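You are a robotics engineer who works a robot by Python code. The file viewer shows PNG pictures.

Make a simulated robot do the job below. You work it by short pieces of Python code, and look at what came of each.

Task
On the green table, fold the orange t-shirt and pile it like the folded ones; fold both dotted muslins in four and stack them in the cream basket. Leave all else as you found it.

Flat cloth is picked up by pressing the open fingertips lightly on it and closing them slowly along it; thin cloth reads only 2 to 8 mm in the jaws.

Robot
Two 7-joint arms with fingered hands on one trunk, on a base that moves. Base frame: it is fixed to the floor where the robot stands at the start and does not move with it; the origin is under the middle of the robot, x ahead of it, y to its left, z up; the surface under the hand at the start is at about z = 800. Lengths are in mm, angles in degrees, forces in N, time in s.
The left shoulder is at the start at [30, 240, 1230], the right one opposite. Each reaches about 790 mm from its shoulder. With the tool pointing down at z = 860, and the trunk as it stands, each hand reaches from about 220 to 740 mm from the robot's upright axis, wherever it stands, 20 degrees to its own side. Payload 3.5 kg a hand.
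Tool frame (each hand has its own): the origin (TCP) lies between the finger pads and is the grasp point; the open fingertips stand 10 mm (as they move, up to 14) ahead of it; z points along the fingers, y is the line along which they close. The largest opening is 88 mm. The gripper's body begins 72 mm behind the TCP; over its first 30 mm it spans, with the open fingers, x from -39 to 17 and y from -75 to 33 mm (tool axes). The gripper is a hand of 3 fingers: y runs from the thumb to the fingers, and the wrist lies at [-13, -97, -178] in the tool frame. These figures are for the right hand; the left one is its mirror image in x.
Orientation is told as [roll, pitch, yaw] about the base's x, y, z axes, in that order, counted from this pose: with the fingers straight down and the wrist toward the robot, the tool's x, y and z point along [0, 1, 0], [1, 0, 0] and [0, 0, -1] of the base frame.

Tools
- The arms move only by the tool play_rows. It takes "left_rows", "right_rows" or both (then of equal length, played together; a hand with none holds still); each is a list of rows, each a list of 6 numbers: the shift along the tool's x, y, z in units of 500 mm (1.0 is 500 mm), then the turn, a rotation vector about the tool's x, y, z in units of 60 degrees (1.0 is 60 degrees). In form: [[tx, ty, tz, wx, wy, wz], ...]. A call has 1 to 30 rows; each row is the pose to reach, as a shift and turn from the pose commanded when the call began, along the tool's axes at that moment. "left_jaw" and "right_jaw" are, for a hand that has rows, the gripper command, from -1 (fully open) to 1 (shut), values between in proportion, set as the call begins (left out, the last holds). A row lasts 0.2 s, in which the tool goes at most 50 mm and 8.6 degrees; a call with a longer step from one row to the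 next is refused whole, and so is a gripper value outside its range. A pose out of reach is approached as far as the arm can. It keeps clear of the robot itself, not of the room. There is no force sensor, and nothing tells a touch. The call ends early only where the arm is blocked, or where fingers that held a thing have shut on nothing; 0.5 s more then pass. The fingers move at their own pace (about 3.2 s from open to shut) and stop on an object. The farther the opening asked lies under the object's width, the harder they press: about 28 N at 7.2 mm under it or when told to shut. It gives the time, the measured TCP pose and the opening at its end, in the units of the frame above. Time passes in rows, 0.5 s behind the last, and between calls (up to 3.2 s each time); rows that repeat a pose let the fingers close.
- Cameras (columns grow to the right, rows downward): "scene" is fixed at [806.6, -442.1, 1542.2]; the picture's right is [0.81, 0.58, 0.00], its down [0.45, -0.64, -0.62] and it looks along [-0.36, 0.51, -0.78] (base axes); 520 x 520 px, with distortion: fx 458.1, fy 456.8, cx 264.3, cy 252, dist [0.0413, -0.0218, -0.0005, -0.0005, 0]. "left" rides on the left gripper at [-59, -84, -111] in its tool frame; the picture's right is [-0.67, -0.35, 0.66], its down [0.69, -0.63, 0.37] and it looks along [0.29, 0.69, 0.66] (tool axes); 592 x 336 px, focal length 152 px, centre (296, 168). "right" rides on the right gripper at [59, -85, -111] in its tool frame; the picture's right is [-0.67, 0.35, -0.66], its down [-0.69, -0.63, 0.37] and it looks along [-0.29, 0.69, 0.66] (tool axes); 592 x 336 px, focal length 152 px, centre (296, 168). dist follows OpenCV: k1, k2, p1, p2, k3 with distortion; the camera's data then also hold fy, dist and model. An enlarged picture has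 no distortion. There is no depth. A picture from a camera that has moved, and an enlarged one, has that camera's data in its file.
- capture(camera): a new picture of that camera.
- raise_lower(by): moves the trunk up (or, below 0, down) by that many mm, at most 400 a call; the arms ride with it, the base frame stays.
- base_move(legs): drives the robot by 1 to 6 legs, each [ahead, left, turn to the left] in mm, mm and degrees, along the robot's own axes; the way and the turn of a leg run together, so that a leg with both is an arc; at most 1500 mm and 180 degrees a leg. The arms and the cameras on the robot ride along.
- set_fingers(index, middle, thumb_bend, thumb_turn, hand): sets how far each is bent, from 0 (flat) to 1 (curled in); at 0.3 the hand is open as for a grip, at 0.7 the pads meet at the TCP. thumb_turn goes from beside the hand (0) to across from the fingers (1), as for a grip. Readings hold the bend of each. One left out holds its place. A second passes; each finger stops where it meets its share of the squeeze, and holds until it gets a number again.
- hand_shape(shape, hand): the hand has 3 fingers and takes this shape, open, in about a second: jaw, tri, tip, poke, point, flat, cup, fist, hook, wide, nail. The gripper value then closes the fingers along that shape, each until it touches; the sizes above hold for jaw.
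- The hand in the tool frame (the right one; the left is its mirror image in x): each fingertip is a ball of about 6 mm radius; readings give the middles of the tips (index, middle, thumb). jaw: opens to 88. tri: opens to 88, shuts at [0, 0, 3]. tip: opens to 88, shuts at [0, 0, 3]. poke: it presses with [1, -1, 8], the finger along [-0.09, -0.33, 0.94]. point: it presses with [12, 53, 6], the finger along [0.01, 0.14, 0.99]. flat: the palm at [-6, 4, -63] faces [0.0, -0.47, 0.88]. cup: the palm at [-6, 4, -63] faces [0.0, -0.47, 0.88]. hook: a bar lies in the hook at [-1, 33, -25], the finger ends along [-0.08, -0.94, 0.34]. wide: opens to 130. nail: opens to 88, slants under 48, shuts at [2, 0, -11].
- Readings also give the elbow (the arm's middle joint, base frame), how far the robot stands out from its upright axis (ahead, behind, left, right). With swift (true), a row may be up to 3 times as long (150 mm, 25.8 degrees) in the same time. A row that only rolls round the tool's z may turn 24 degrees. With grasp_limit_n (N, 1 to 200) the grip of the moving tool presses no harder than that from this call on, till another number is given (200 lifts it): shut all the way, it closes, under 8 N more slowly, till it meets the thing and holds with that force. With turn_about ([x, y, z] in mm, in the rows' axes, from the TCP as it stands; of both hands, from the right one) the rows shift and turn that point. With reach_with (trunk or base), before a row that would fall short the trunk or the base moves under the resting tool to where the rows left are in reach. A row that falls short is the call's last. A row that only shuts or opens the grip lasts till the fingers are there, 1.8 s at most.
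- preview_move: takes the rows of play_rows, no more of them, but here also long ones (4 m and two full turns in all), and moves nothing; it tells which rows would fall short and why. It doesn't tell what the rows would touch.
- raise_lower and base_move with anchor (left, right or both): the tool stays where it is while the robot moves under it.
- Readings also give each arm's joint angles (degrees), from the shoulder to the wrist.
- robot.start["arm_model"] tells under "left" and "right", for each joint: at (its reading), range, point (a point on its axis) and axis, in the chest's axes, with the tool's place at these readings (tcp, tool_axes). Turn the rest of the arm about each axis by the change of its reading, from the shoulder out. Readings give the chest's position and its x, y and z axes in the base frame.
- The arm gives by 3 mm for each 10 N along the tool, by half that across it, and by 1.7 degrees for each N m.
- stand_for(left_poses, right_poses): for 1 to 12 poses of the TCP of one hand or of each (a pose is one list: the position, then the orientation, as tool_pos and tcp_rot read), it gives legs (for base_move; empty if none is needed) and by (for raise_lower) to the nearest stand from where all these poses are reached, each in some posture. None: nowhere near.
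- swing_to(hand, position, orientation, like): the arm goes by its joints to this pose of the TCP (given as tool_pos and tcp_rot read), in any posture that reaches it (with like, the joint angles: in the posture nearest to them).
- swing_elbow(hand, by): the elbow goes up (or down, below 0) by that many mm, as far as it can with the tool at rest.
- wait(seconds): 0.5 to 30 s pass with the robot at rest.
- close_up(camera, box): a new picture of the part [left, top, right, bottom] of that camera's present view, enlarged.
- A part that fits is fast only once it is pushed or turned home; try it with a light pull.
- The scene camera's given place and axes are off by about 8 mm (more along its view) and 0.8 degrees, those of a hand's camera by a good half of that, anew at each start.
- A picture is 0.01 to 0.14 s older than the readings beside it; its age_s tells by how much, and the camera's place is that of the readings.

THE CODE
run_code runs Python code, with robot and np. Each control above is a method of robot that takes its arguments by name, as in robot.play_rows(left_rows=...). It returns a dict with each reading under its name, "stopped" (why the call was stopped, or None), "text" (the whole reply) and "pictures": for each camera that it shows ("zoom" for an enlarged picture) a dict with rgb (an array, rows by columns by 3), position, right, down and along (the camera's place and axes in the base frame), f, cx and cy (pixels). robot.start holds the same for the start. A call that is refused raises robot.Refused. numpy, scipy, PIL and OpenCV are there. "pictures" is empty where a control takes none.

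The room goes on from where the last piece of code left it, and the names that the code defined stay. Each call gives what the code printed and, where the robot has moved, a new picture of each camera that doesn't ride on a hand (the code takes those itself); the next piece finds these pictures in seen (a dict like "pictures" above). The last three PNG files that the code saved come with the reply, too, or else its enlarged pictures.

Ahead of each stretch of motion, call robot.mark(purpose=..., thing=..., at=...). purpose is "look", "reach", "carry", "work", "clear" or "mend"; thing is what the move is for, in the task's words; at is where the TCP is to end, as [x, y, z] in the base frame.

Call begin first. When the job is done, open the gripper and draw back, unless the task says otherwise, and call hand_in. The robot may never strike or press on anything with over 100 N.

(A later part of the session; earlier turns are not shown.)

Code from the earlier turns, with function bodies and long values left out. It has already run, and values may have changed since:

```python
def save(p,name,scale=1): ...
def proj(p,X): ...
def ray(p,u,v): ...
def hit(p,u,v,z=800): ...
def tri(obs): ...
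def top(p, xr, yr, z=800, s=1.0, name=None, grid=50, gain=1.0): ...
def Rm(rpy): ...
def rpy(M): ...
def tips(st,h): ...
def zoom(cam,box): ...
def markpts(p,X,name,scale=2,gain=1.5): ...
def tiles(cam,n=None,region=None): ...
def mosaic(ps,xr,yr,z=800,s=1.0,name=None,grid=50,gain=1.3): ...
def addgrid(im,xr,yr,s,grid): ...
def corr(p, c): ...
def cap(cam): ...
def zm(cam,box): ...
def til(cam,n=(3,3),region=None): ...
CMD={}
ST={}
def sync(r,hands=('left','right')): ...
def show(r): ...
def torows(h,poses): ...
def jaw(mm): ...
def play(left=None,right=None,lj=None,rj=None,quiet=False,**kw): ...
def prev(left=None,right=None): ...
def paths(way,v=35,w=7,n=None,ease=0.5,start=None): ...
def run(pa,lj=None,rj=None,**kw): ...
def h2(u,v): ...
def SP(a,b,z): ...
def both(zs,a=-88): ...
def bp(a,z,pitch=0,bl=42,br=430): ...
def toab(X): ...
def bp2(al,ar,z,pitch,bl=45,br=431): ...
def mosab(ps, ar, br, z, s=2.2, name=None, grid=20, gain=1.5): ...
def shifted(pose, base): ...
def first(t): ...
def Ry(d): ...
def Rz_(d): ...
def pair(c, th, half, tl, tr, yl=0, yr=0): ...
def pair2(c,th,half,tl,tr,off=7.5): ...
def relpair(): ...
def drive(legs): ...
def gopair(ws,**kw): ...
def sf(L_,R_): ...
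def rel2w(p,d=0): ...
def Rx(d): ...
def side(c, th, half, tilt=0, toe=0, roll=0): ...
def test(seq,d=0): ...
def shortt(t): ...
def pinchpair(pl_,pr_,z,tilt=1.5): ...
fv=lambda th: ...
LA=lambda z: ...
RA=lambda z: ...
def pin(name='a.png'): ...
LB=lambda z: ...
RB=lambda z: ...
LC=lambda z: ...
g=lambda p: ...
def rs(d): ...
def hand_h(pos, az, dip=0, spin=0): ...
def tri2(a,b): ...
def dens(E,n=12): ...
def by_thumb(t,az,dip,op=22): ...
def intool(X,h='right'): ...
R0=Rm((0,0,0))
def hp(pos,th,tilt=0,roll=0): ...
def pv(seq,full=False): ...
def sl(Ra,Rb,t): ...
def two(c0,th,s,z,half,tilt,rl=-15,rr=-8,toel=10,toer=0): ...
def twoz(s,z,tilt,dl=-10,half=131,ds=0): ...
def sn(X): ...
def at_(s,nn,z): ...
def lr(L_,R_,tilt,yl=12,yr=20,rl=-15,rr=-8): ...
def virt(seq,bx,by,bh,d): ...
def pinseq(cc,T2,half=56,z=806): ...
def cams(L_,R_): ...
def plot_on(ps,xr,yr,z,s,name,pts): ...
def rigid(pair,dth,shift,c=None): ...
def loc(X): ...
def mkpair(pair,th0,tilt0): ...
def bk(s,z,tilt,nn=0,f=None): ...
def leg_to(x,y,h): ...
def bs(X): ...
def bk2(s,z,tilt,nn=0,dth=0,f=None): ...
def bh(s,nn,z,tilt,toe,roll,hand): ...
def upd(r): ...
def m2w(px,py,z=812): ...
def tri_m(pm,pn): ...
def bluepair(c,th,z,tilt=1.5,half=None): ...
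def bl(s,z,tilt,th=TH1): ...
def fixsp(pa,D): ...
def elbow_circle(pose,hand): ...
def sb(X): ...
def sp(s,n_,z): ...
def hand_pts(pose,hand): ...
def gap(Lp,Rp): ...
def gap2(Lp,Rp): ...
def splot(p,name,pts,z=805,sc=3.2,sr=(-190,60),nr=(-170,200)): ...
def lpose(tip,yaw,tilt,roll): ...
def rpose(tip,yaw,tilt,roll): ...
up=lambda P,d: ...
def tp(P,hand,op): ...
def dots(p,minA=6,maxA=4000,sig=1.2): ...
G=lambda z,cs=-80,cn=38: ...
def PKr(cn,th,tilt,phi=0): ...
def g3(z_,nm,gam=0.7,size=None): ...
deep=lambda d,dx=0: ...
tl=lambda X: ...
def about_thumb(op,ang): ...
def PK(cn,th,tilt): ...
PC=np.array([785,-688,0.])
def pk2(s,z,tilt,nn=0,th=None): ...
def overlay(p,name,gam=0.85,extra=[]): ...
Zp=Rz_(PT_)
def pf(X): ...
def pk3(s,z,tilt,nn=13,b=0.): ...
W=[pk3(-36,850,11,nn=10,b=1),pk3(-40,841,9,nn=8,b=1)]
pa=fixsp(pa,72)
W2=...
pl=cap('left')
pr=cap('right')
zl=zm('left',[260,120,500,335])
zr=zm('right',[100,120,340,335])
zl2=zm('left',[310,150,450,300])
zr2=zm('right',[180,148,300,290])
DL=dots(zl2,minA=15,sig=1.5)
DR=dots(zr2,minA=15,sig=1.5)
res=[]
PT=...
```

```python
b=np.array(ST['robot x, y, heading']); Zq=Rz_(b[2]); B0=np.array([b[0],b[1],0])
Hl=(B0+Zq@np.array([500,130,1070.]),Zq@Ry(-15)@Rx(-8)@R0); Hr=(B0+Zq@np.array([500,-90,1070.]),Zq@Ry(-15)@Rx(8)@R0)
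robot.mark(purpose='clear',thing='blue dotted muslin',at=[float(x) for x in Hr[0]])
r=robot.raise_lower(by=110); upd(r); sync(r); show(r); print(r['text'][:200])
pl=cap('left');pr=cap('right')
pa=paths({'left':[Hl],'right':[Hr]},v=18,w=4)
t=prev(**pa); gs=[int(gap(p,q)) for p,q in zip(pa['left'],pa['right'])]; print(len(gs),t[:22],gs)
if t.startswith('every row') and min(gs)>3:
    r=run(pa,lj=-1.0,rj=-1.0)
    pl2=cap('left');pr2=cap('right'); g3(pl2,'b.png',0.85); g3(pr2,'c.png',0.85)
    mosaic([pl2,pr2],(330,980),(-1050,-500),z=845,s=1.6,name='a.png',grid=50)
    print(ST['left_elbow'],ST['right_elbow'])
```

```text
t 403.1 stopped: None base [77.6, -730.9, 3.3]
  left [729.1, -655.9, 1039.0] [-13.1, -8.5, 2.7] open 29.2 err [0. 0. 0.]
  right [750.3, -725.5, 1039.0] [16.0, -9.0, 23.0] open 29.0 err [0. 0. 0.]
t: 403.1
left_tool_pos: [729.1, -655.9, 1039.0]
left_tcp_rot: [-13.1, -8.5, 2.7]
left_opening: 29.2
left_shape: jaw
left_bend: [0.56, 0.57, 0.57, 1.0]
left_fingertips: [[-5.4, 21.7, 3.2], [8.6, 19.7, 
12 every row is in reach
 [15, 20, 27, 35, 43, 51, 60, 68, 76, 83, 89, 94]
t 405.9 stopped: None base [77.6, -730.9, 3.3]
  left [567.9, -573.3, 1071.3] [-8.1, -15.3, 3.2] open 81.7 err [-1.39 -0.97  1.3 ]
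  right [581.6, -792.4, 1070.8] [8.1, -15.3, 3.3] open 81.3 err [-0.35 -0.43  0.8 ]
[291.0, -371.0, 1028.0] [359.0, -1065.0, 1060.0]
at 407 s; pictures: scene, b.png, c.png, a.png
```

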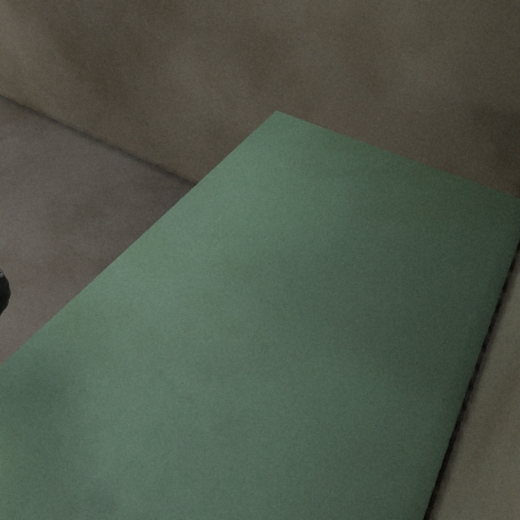

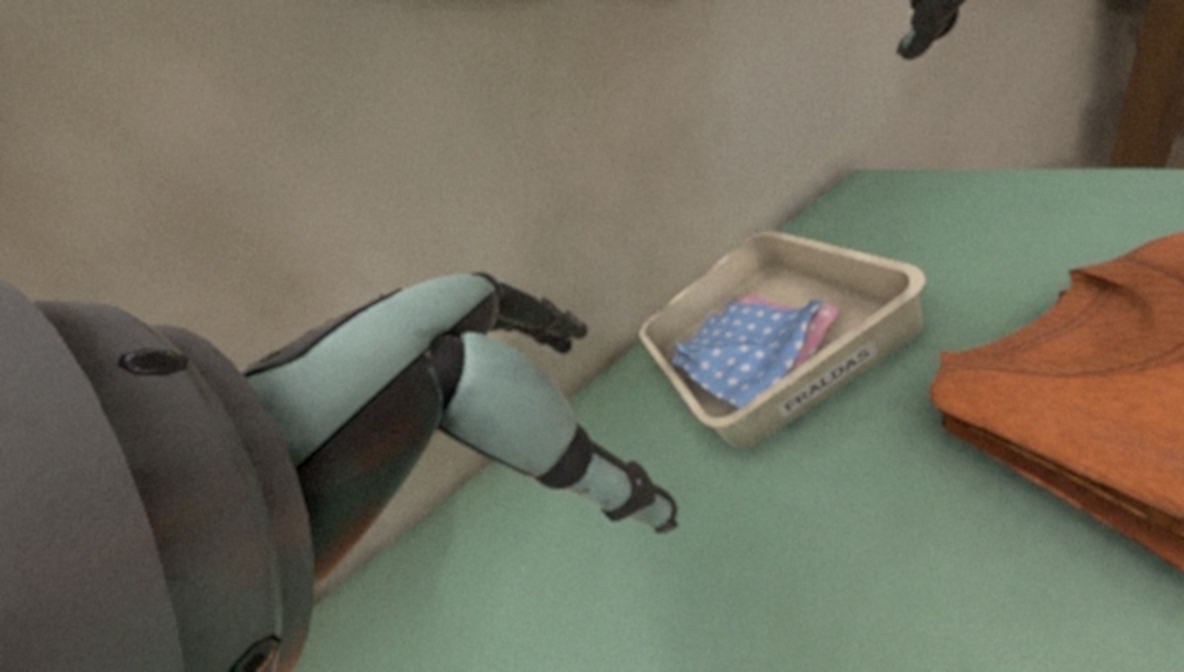

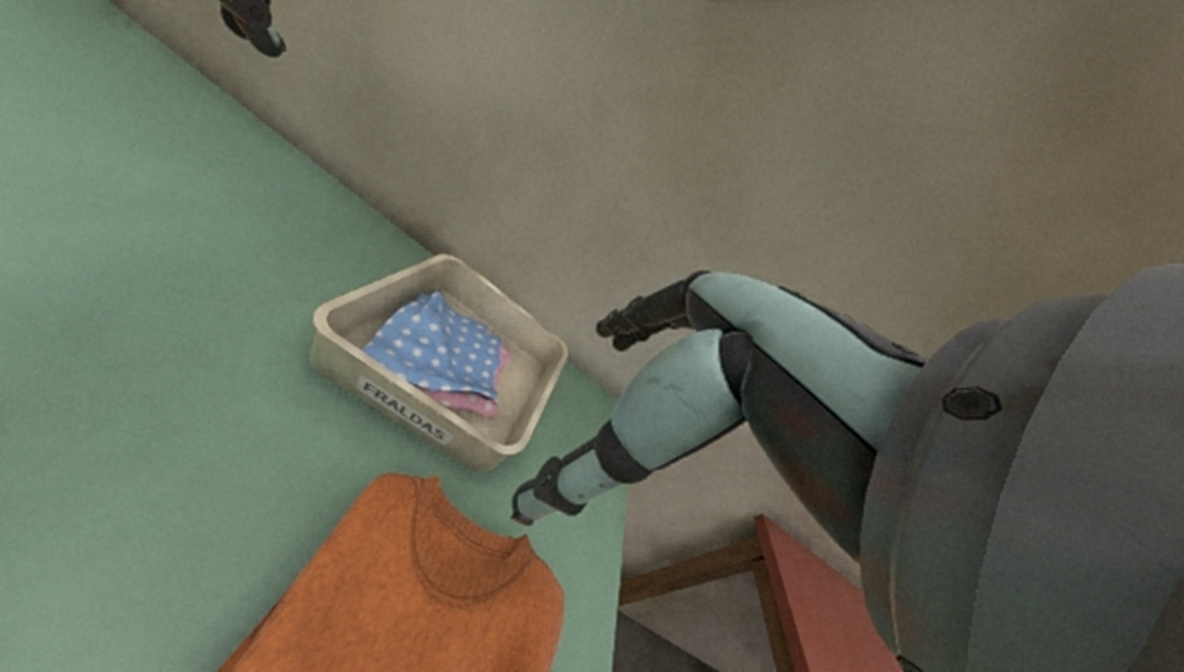

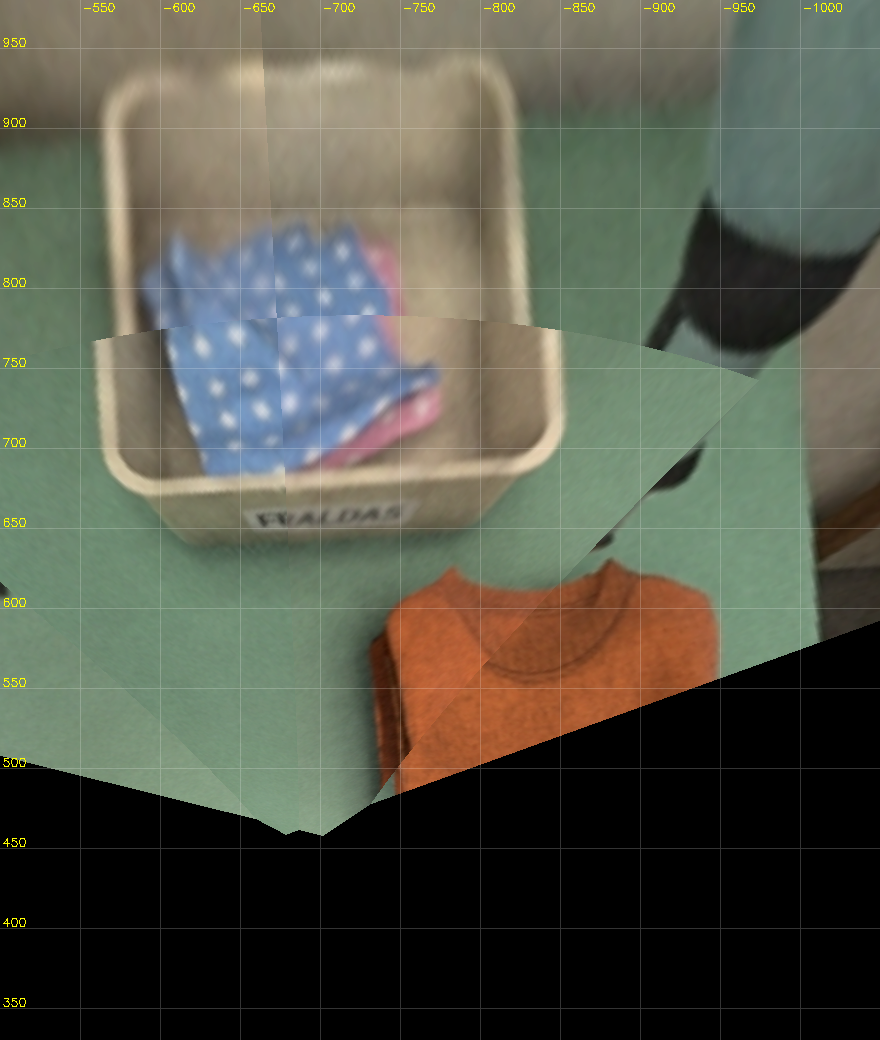

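```python
zl=zm('left',[310,105,475,230]); zr=zm('right',[150,120,295,240])
g3(zl,'b.png',0.85);g3(zr,'c.png',0.85)
```

```text
at 410 s; pictures: b.png, c.png
```

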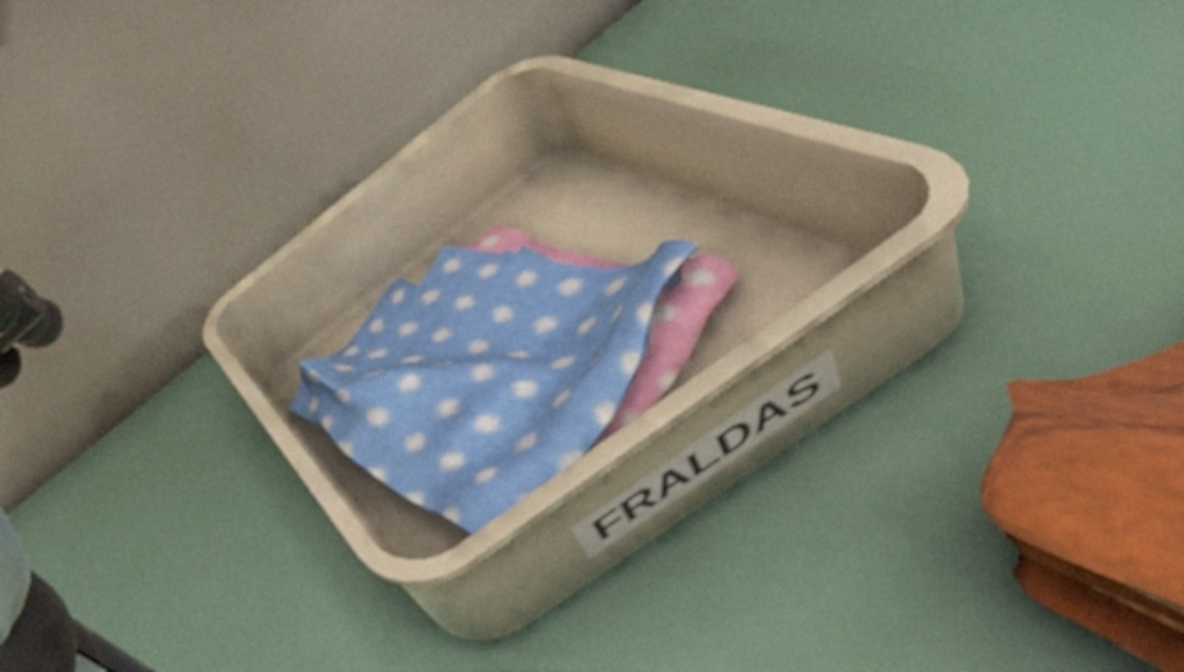

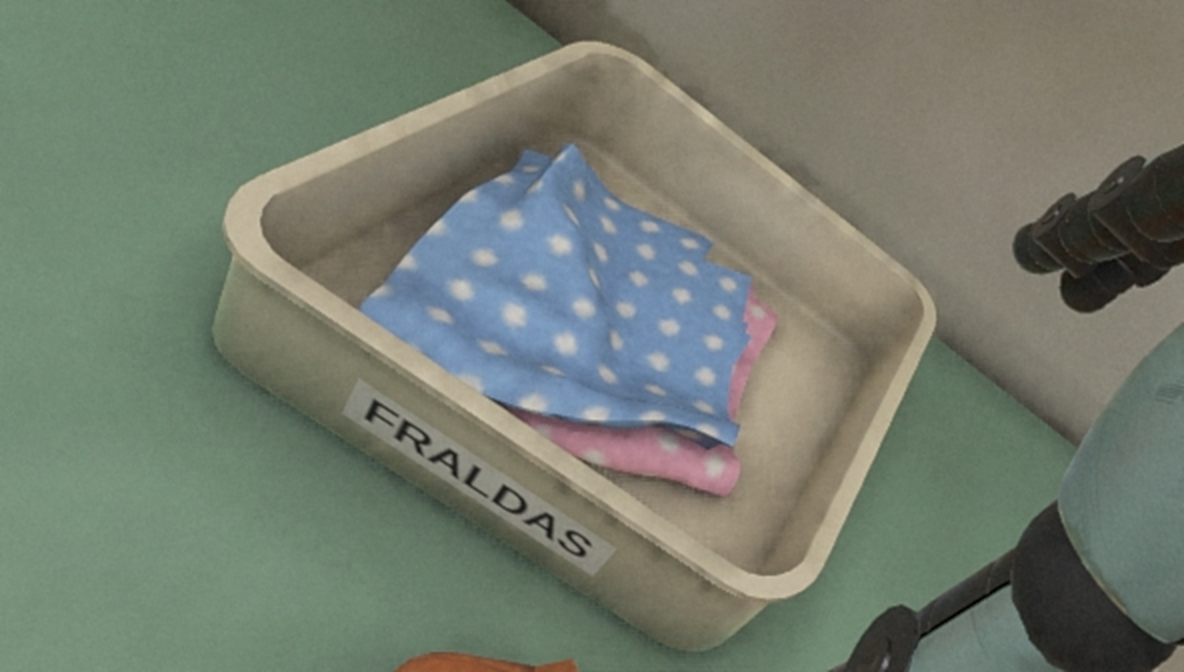

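```python
zl3=zm('left',[350,140,420,185]); zr3=zm('right',[215,150,265,215])
g3(zl3,'b.png',0.85);g3(zr3,'c.png',0.85)
PT={'step':[(zl,525,250),(zr,748,333)],'FRo':[(zl,445,246),(zr,752,276)],'E':[(zl,393,280),(zr,710,240)],'NR':[(zl,697,245),(zr,740,426)],'pinkFRo':[(zl,505,228),(zr,777,318)]}
for k,o in PT.items():
    X,e=tri([(p,*h2(u,v)) for p,u,v in o]); print(k,'pink frame',pf(X),np.round(e,1))
print([pf(hit(zl2,*h2(485,62),z)) for z in (812,816,820,824)])
print([pf(hit(zl2,*h2(388,45),z)) for z in (808,812,816,820)],[pf(hit(zl2,*h2(332,82),z)) for z in (808,812,816)])
```

```text
step pink frame [ 25. -58. 825.] [1.8 1.8]
FRo pink frame [ 78. -48. 818.] [0.9 0.9]
E pink frame [ 95. -17. 810.] [0.3 0.3]
NR pink frame [-72. -64. 864.] [4.5 4.5]
pinkFRo pink frame [ 52. -71. 820.] [2. 2.]
[array([ 36., -66., 812.]), array([ 33., -64., 816.]), array([ 29., -62., 820.]), array([ 26., -60., 824.])]
[array([ 87., -51., 808.]), array([ 83., -50., 812.]), array([ 79., -48., 816.]), array([ 74., -47., 820.])] [array([ 94., -20., 808.]), array([ 90., -19., 812.]), array([ 86., -18., 816.])]
at 412 s; pictures: b.png, c.png
```

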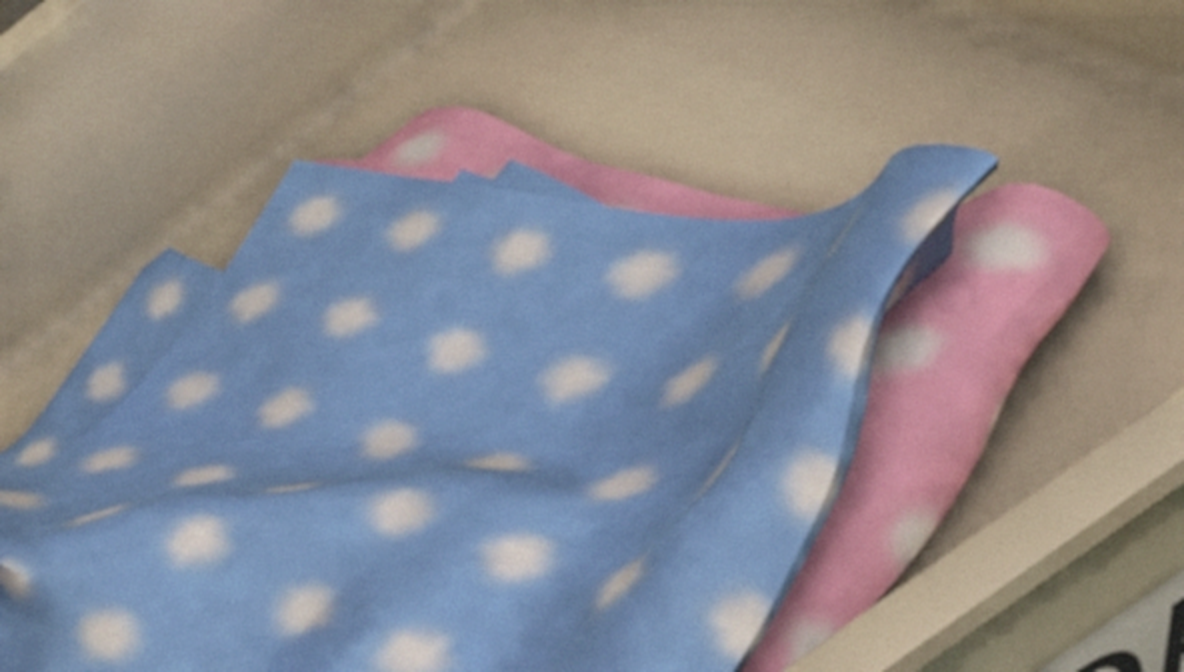

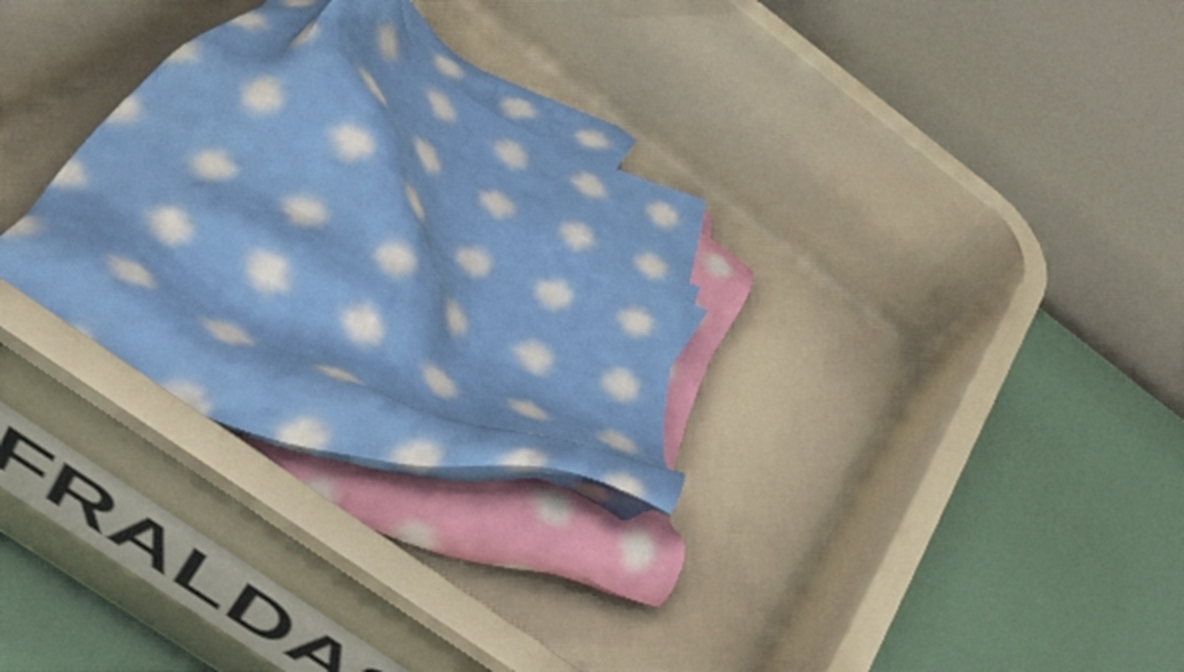

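```python
def rp(s,n_,z,tilt=5,yaw=22,roll=4): return (PC+Zp@np.array([s,n_,0])+[0,0,z],Rz_(yaw)@Ry(-tilt)@Rx(roll)@R0)
seqR=[rp(-75,-50,960,10,15),rp(-57,-42,885),rp(-57,-42,844),rp(-84,-44,853,2)]
print(prev(right=seqR)[:600])
for d in (30,50,70,90):
    v=virt([(q,q) for q in seqR],77.6,-730.9,3.3,d); print(d,prev(right=[x[1] for x in v])[:90])
print([np.round(bs(q[0])) for q in seqR],[int(gap(CMD['left'],q)) for q in seqR])
```

```text
every row is in reach
right fingertips at the last pose, as now bent (base frame): [[756.0, -727.0, 854.0], [763.0, -739.0, 853.0], [667.0, -768.0, 852.0]]
30 every row is in reach
right fingertips at the last pose, as now bent (base frame): [[756.0
50 every row is in reach
right fingertips at the last pose, as now bent (base frame): [[756.0
70 every row is in reach
right fingertips at the last pose, as now bent (base frame): [[755.0
90 every row is in reach
right fingertips at the last pose, as now bent (base frame): [[755.0
[array([-64., -53., 960.]), array([-48., -42., 885.]), array([-48., -42., 844.]), array([-74., -48., 853.])] [130, 152, 173, 164]
at 416 s; pictures: scene
```

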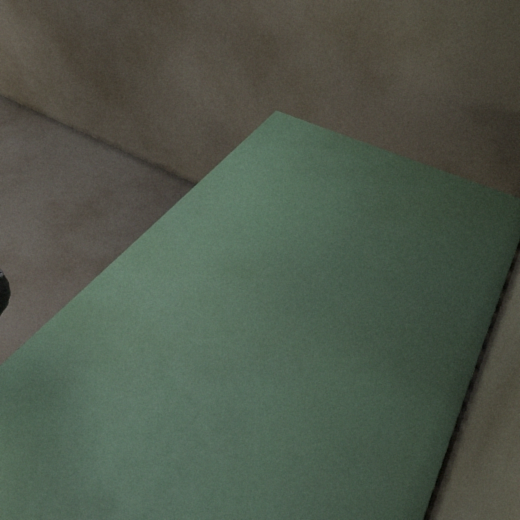

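```python
W=[rp(-90,-52,985,11,14),rp(-60,-43,915,6,20),rp(-57,-42,874)]
pa=paths({'right':W},v=22,w=4)
t=prev(**pa); print(len(pa['right']),t[:22],min(int(gap(CMD['left'],q)) for q in pa['right']))
robot.mark(purpose='mend',thing='blue dotted muslin',at=[float(x) for x in rp(-57,-42,844)[0]])
r=run(pa,rj=jaw(42))
zl3=zm('left',[340,125,440,200]); zr3=zm('right',[190,130,370,290])
g3(zl3,'b.png',0.85);g3(zr3,'c.png',0.85)
print([pf(t) for t in tips(ST,'right')],ST['right_elbow'])
```

```text
15 every row is in reach
 93
t 422.1 stopped: None base [77.6, -730.9, 3.3]
  left [567.9, -572.6, 1071.5] [-8.1, -15.2, 3.2] open 81.7 err [-1.39 -0.27  1.5 ]
  right [739.0, -741.4, 875.5] [3.9, -5.2, 22.1] open 41.4 err [0.09 0.35 1.5 ]
[array([-32., -32., 875.]), array([-28., -46., 874.]), array([-84., -46., 870.])] [400.0, -958.0, 1089.0]
at 423 s; pictures: scene, b.png, c.png
```

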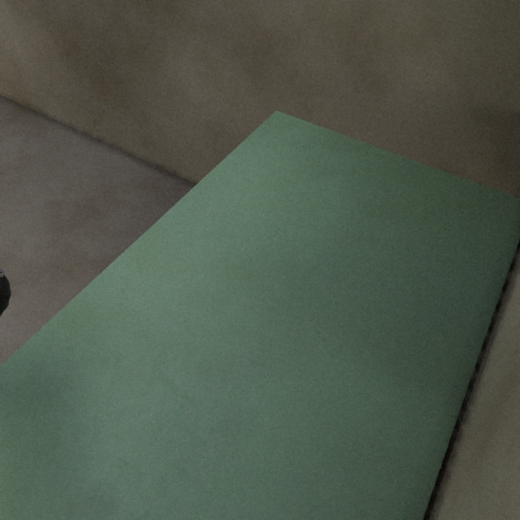

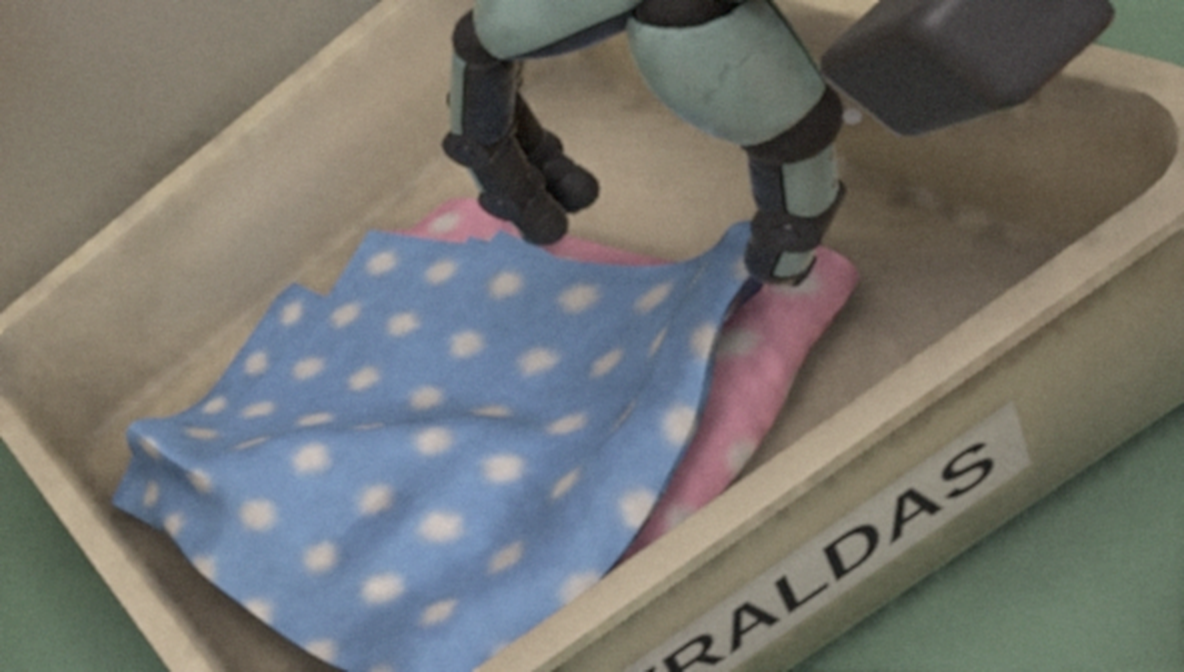

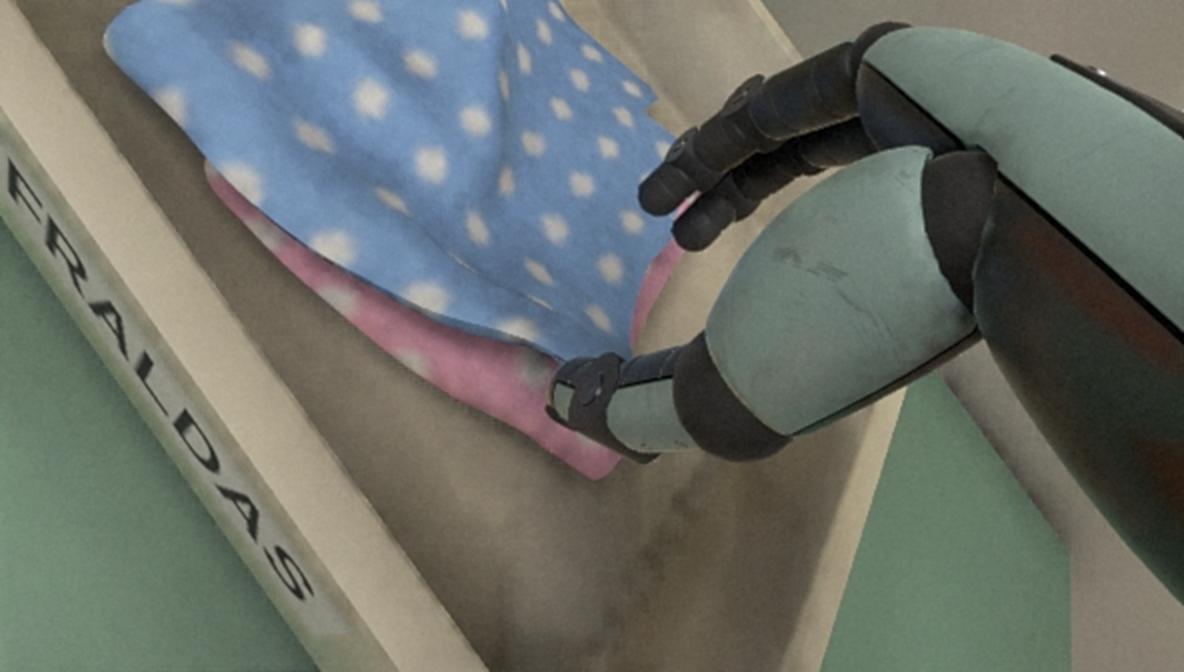

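```python
rows=[rp(-59,-42,866),rp(-60,-42,856),rp(-60,-42,847),rp(-60,-42,843)]
r=play(right=rows)
rows=[rp(-60,-42,843),rp(-59.5,-42,843),rp(-59,-42,843),rp(-58,-42,843),rp(-57.5,-42,843),rp(-57,-42,843),rp(-57,-42,843),rp(-57,-42,843)]
r=play(right=rows,rj=1.0)
zl3=zm('left',[340,125,440,200]); zr3=zm('right',[190,110,370,280])
g3(zl3,'b.png',0.85);g3(zr3,'c.png',0.85)
print([pf(t) for t in tips(ST,'right')])
```

```text
t 426.9 stopped: None base [77.6, -730.9, 3.3]
  left [567.9, -572.6, 1071.5] [-8.1, -15.2, 3.2] open 81.7 err [-1.39 -0.27  1.5 ]
  right [736.6, -742.3, 844.6] [3.9, -5.2, 22.1] open 41.4 err [0.61 0.12 1.6 ]
t 430.8 stopped: None base [77.6, -730.9, 3.3]
  left [567.9, -572.5, 1071.5] [-8.1, -15.2, 3.2] open 81.7 err [-1.39 -0.17  1.5 ]
  right [738.9, -741.8, 844.4] [3.9, -5.2, 22.1] open 0.0 err [-0.01 -0.05  1.4 ]
[array([-56., -37., 842.]), array([-55., -53., 840.]), array([-63., -44., 840.])]
at 432 s; pictures: scene, b.png, c.png
```

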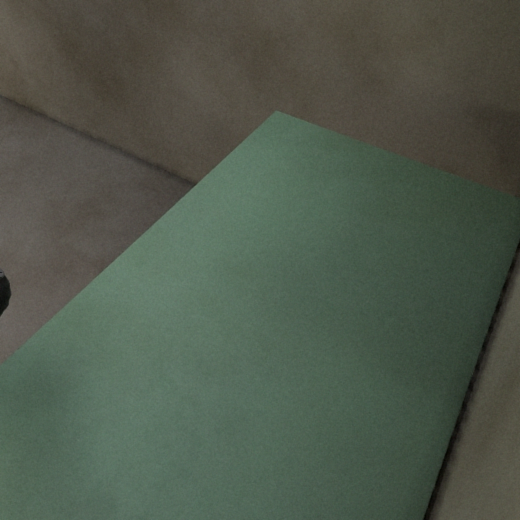

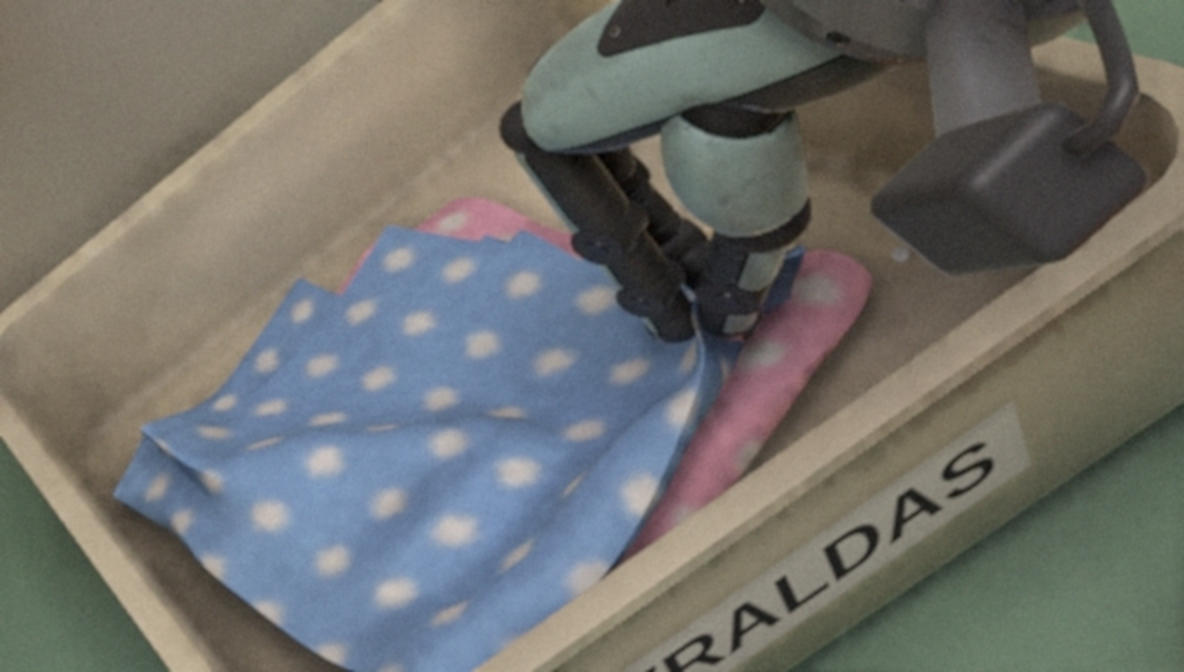

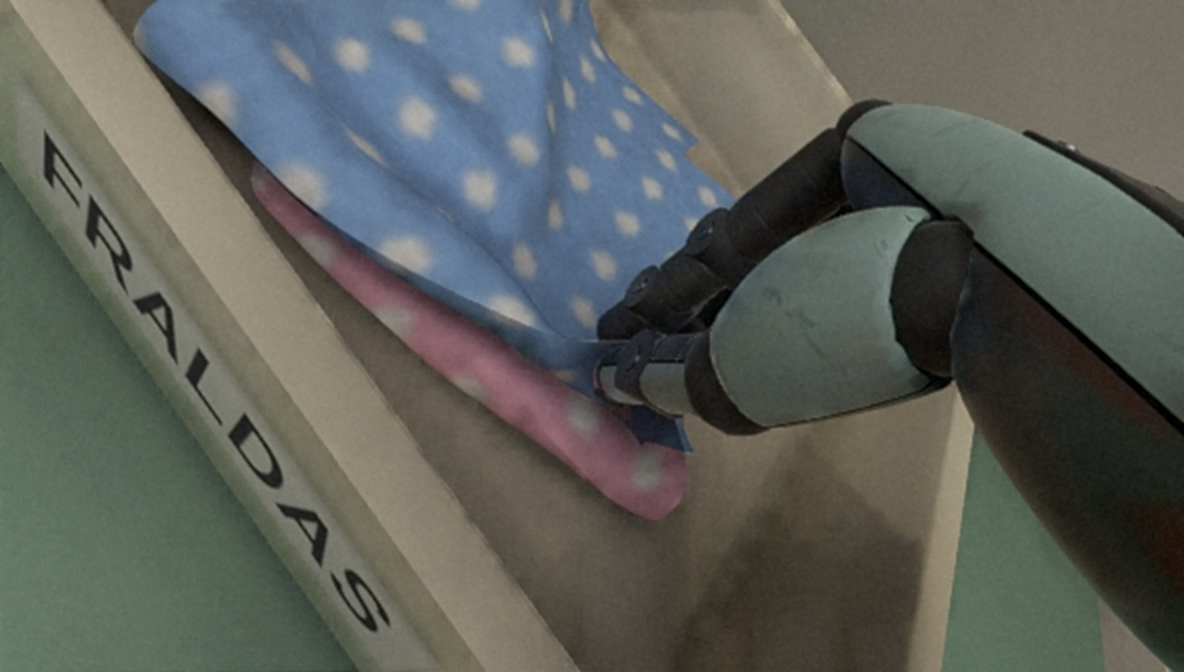

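```python
rows=[rp(-58,-42,847),rp(-61,-42,853,4.5),rp(-66,-42,858,4),rp(-72,-42,860,3),rp(-76,-42,860,3)]
r=play(right=rows)
zl4=zm('left',[340,125,440,200]); zr3=zm('right',[190,110,370,280])
g3(zl4,'b.png',0.85);g3(zr3,'c.png',0.85)
print([pf(t) for t in tips(ST,'right')])
```

```text
t 435.4 stopped: None base [77.6, -730.9, 3.3]
  left [568.0, -572.8, 1071.6] [-8.1, -15.2, 3.2] open 81.7 err [-1.29 -0.47  1.6 ]
  right [720.5, -746.9, 862.3] [3.9, -3.4, 22.0] open 0.0 err [ 0.1  -0.88  2.3 ]
[array([-75., -37., 859.]), array([-74., -54., 858.]), array([-82., -45., 859.])]
at 437 s; pictures: scene, b.png, c.png
```

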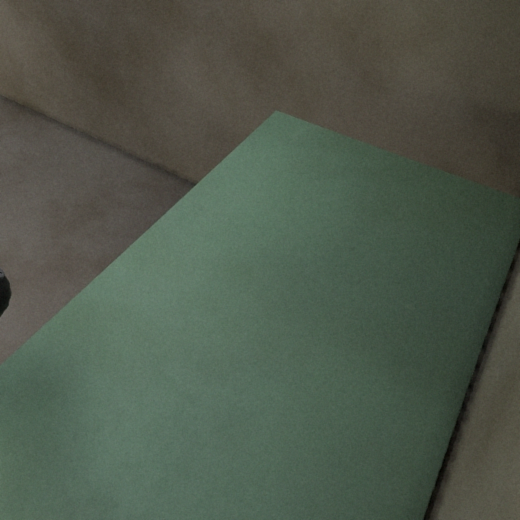

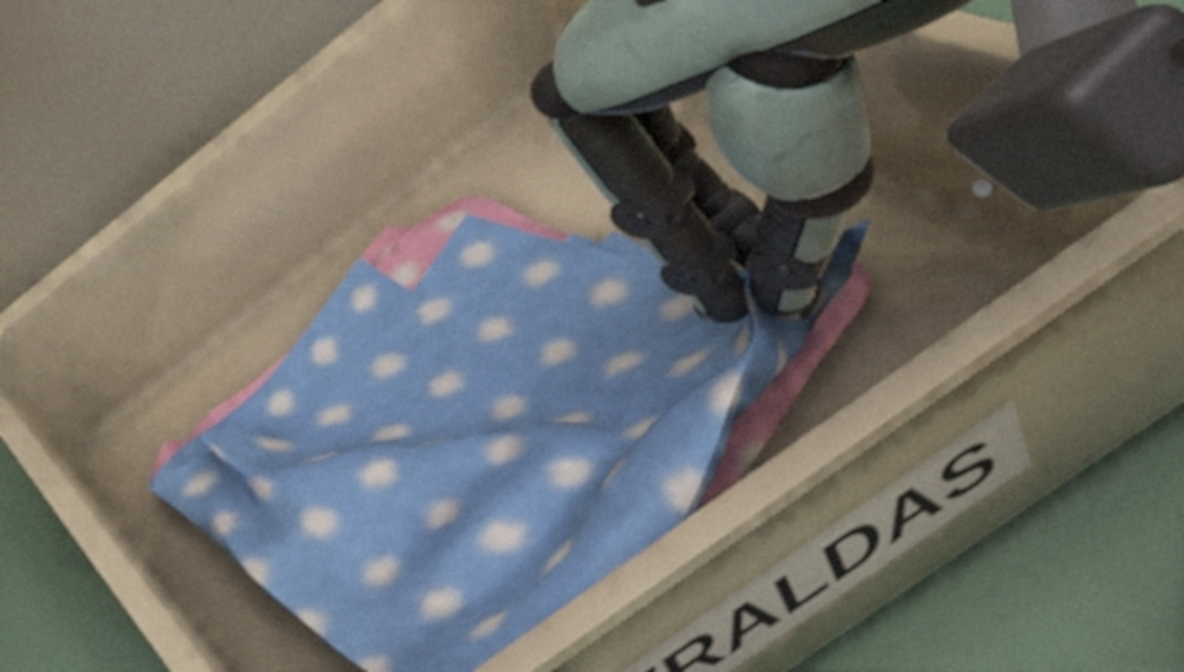

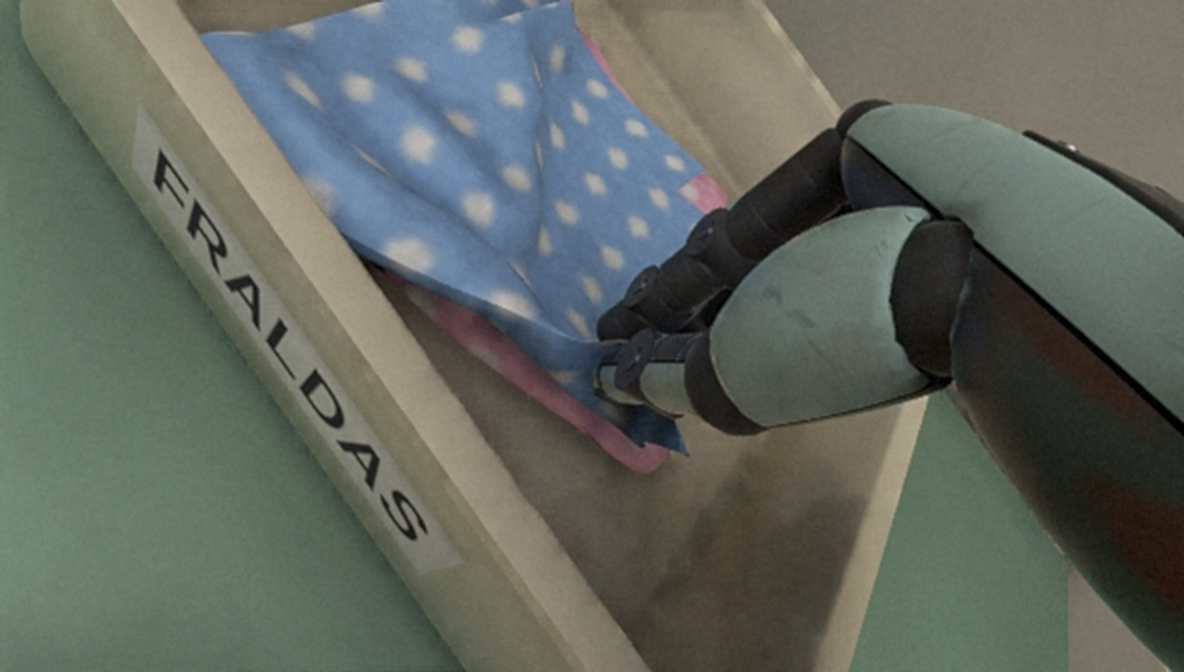

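```python
rows=[rp(-75,-42,854,3),rp(-72,-42,847,3),rp(-68,-42,841,3),rp(-67,-42,839,3)]
r=play(right=rows)
rows=[rp(-67,-42,839,3),rp(-67,-42,839,3),rp(-68,-42,840,3),rp(-70,-42,843,2),rp(-73,-42,849,1),rp(-78,-42,857,0),rp(-82,-42,867,0),rp(-82,-42,882,0),rp(-76,-42,903,2),rp(-68,-42,925,4),rp(-64,-42,938,5)]
print(prev(right=rows)[:22])
robot.mark(purpose='clear',thing='blue dotted muslin',at=[float(x) for x in Hr[0]])
r=play(right=rows,rj=jaw(24))
zl4=zm('left',[325,125,440,215]); zr3=zm('right',[150,130,330,290])
g3(zl4,'b.png',0.85);g3(zr3,'c.png',0.85)
pr=cap('right'); mosaic([pr],(640,930),(-840,-550),z=825,s=3,name='a.png',grid=50)
```

```text
t 440.0 stopped: None base [77.6, -730.9, 3.3]
  left [567.9, -572.6, 1071.5] [-8.1, -15.2, 3.2] open 81.7 err [-1.39 -0.27  1.5 ]
  right [729.9, -743.9, 841.2] [4.0, -3.3, 22.0] open 0.0 err [0.73 0.1  2.2 ]
every row is in reach

t 444.1 stopped: None base [77.6, -730.9, 3.3]
  left [568.0, -572.6, 1071.4] [-8.1, -15.2, 3.2] open 81.7 err [-1.29 -0.27  1.4 ]
  right [731.3, -743.5, 940.0] [4.0, -5.1, 22.0] open 25.0 err [-0.79 -0.18  2.  ]
at 447 s; pictures: scene, b.png, c.png, a.png
```

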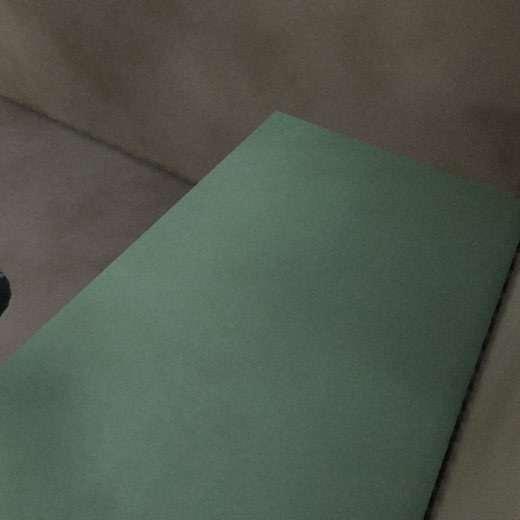

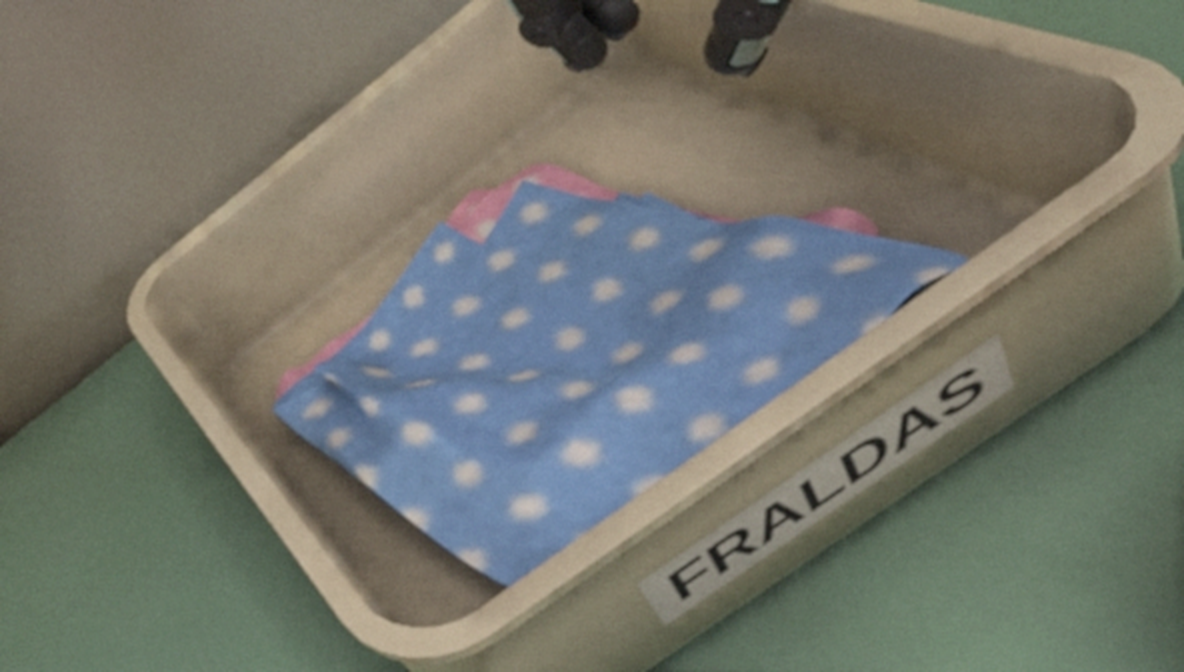

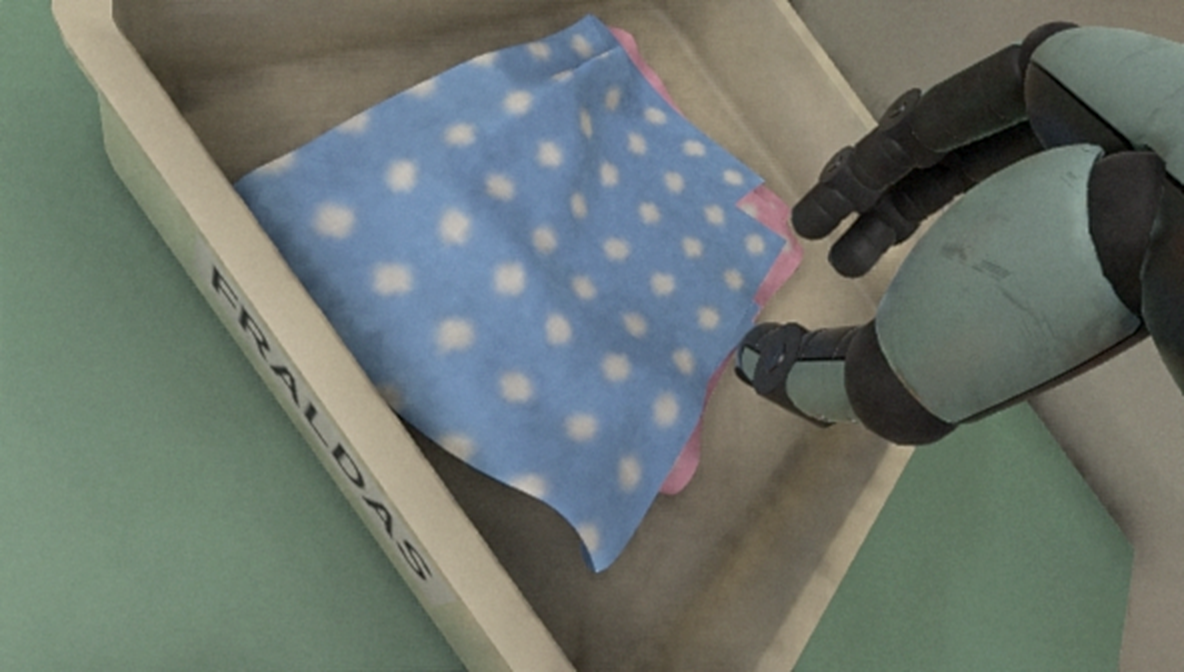

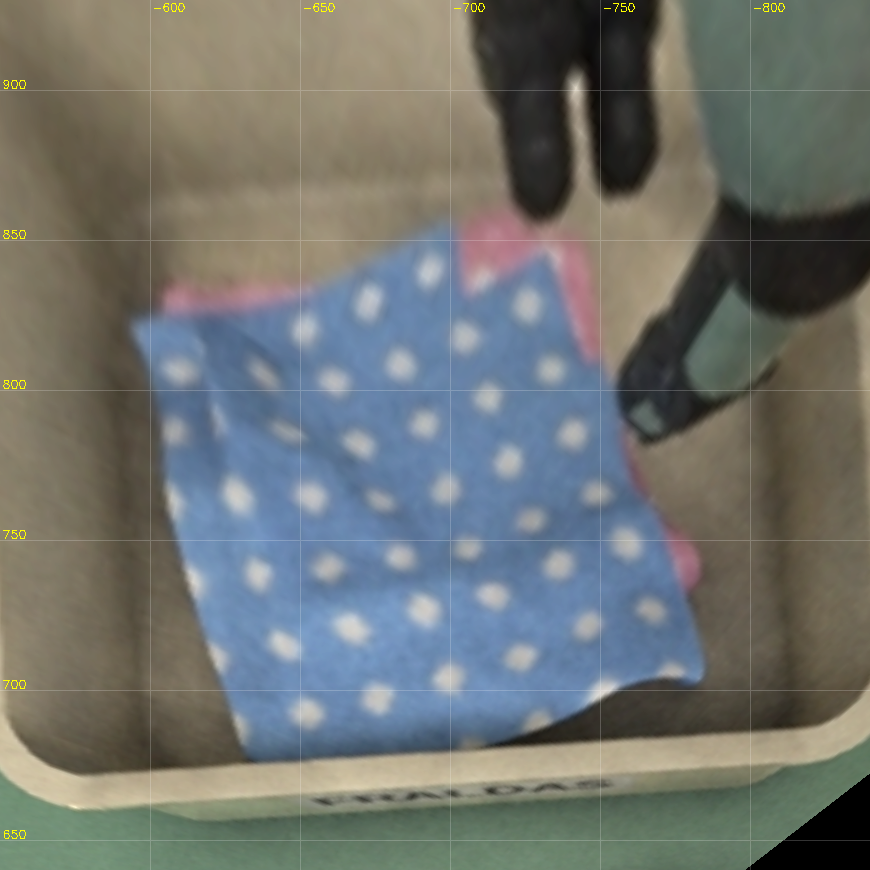

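```python
DL=dots(zl4,minA=12,sig=1.3);DR=dots(zr3,minA=12,sig=1.3); print(len(DL),len(DR))
res=[]
for a in DL:
    c=[]
    for b in DR:
        X,e=tri([(zl4,a[0],a[1]),(zr3,b[0],b[1])])
        if e[0]<1.6 and 806<X[2]<850: c.append((e[0],X))
    if c: res.append(sorted(c,key=lambda t:t[0]))
for c in sorted(res,key=lambda c:-pf(c[0][1])[0]): print([ (tuple(int(v) for v in pf(X)),round(float(e),1)) for e,X in c])
PT={'FRo':[(zl4,523,181),(zr3,787,243)],'E':[(zl4,441,223),(zr3,766,183)],'FL':[(zl4,275,409),(zr3,592,15)],'step':[(zl4,652,194),(zr3,757,318)],'c6r0':[(zl4,930,275),(zr3,590,540)]}
for k,o in PT.items():
    X,e=tri([(p,*h2(u,v)) for p,u,v in o]); print(k,'pink frame',pf(X),'basket',np.round(bs(X)),np.round(e,1))
```

```text
36 39
[((60, -19, 817), 0.5)]
[((55, 5, 815), 0.6)]
[((51, 28, 815), 0.6)]
[((37, -48, 820), 0.6)]
[((36, 70, 827), 0.6)]
[((34, -25, 817), 0.7)]
[((31, -2, 816), 0.7)]
[((30, 43, 825), 0.6)]
[((29, 22, 817), 0.7)]
[((14, -51, 820), 0.7)]
[((11, -28, 819), 0.8)]
[((9, 59, 836), 0.6)]
[((8, -5, 818), 0.8)]
[((6, 39, 829), 0.9)]
[((5, 18, 819), 0.8)]
[((-9, -53, 820), 0.9)]
[((-12, -30, 818), 0.9)]
[((-14, 58, 835), 0.8)]
[((-16, -7, 817), 0.9)]
[((-16, 36, 829), 0.8)]
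[((-18, 15, 822), 0.9)]
[((-31, -57, 821), 1.0)]
[((-35, -33, 820), 1.0)]
[((-37, 59, 830), 0.8)]
[((-39, -10, 821), 1.0)]
[((-40, 12, 826), 0.8)]
[((-40, 36, 829), 0.8)]
[((-53, -61, 827), 1.2)]
[((-56, -38, 829), 1.1)]
[((-61, -15, 828), 1.1)]
[((-61, 8, 831), 1.0)]
[((-61, 56, 827), 0.9)]
[((-62, 33, 831), 1.0)]
[((-76, -65, 826), 1.4)]
[((-78, -42, 829), 1.3)]
[((-83, -19, 829), 1.2)]
FRo pink frame [ 54. -60. 820.] basket [ 65. -42. 820.] [0.3 0.3]
E pink frame [ 80. -33. 811.] basket [ 86. -11. 811.] [0.8 0.8]
FL pink frame [ 52.  80. 827.] basket [ 40.  96. 827.] [1.2 1.2]
step pink frame [  2. -69. 825.] basket [ 15. -59. 825.] [3.4 3.4]
c6r0 pink frame [-98. -67. 829.] basket [-85. -73. 829.] [0.9 0.9]
at 447 s; pictures: none, as the robot has not moved
```

```python
W=[rp(-110,-50,1010,10,14),Hr]
pa=paths({'right':W},v=22,w=4)
t=prev(**pa); print(len(pa['right']),t[:22],min(int(gap(CMD['left'],q)) for q in pa['right']))
r=run(pa,rj=-1.0)
pl2=cap('left');pr2=cap('right')
zl=zm('left',[310,105,475,230]); zr=zm('right',[150,120,295,240])
g3(pr2,'a.png',0.85);g3(zl,'b.png',0.85);g3(zr,'c.png',0.85)
```

```text
12 every row is in reach
 93
t 452.3 stopped: None base [77.6, -730.9, 3.3]
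  left [567.8, -573.0, 1071.6] [-8.1, -15.2, 3.2] open 81.7 err [-1.49 -0.67  1.6 ]
  right [581.0, -791.7, 1070.7] [8.0, -15.5, 3.4] open 86.9 err [-0.95  0.27  0.7 ]
at 455 s; pictures: scene, a.png, b.png, c.png
```

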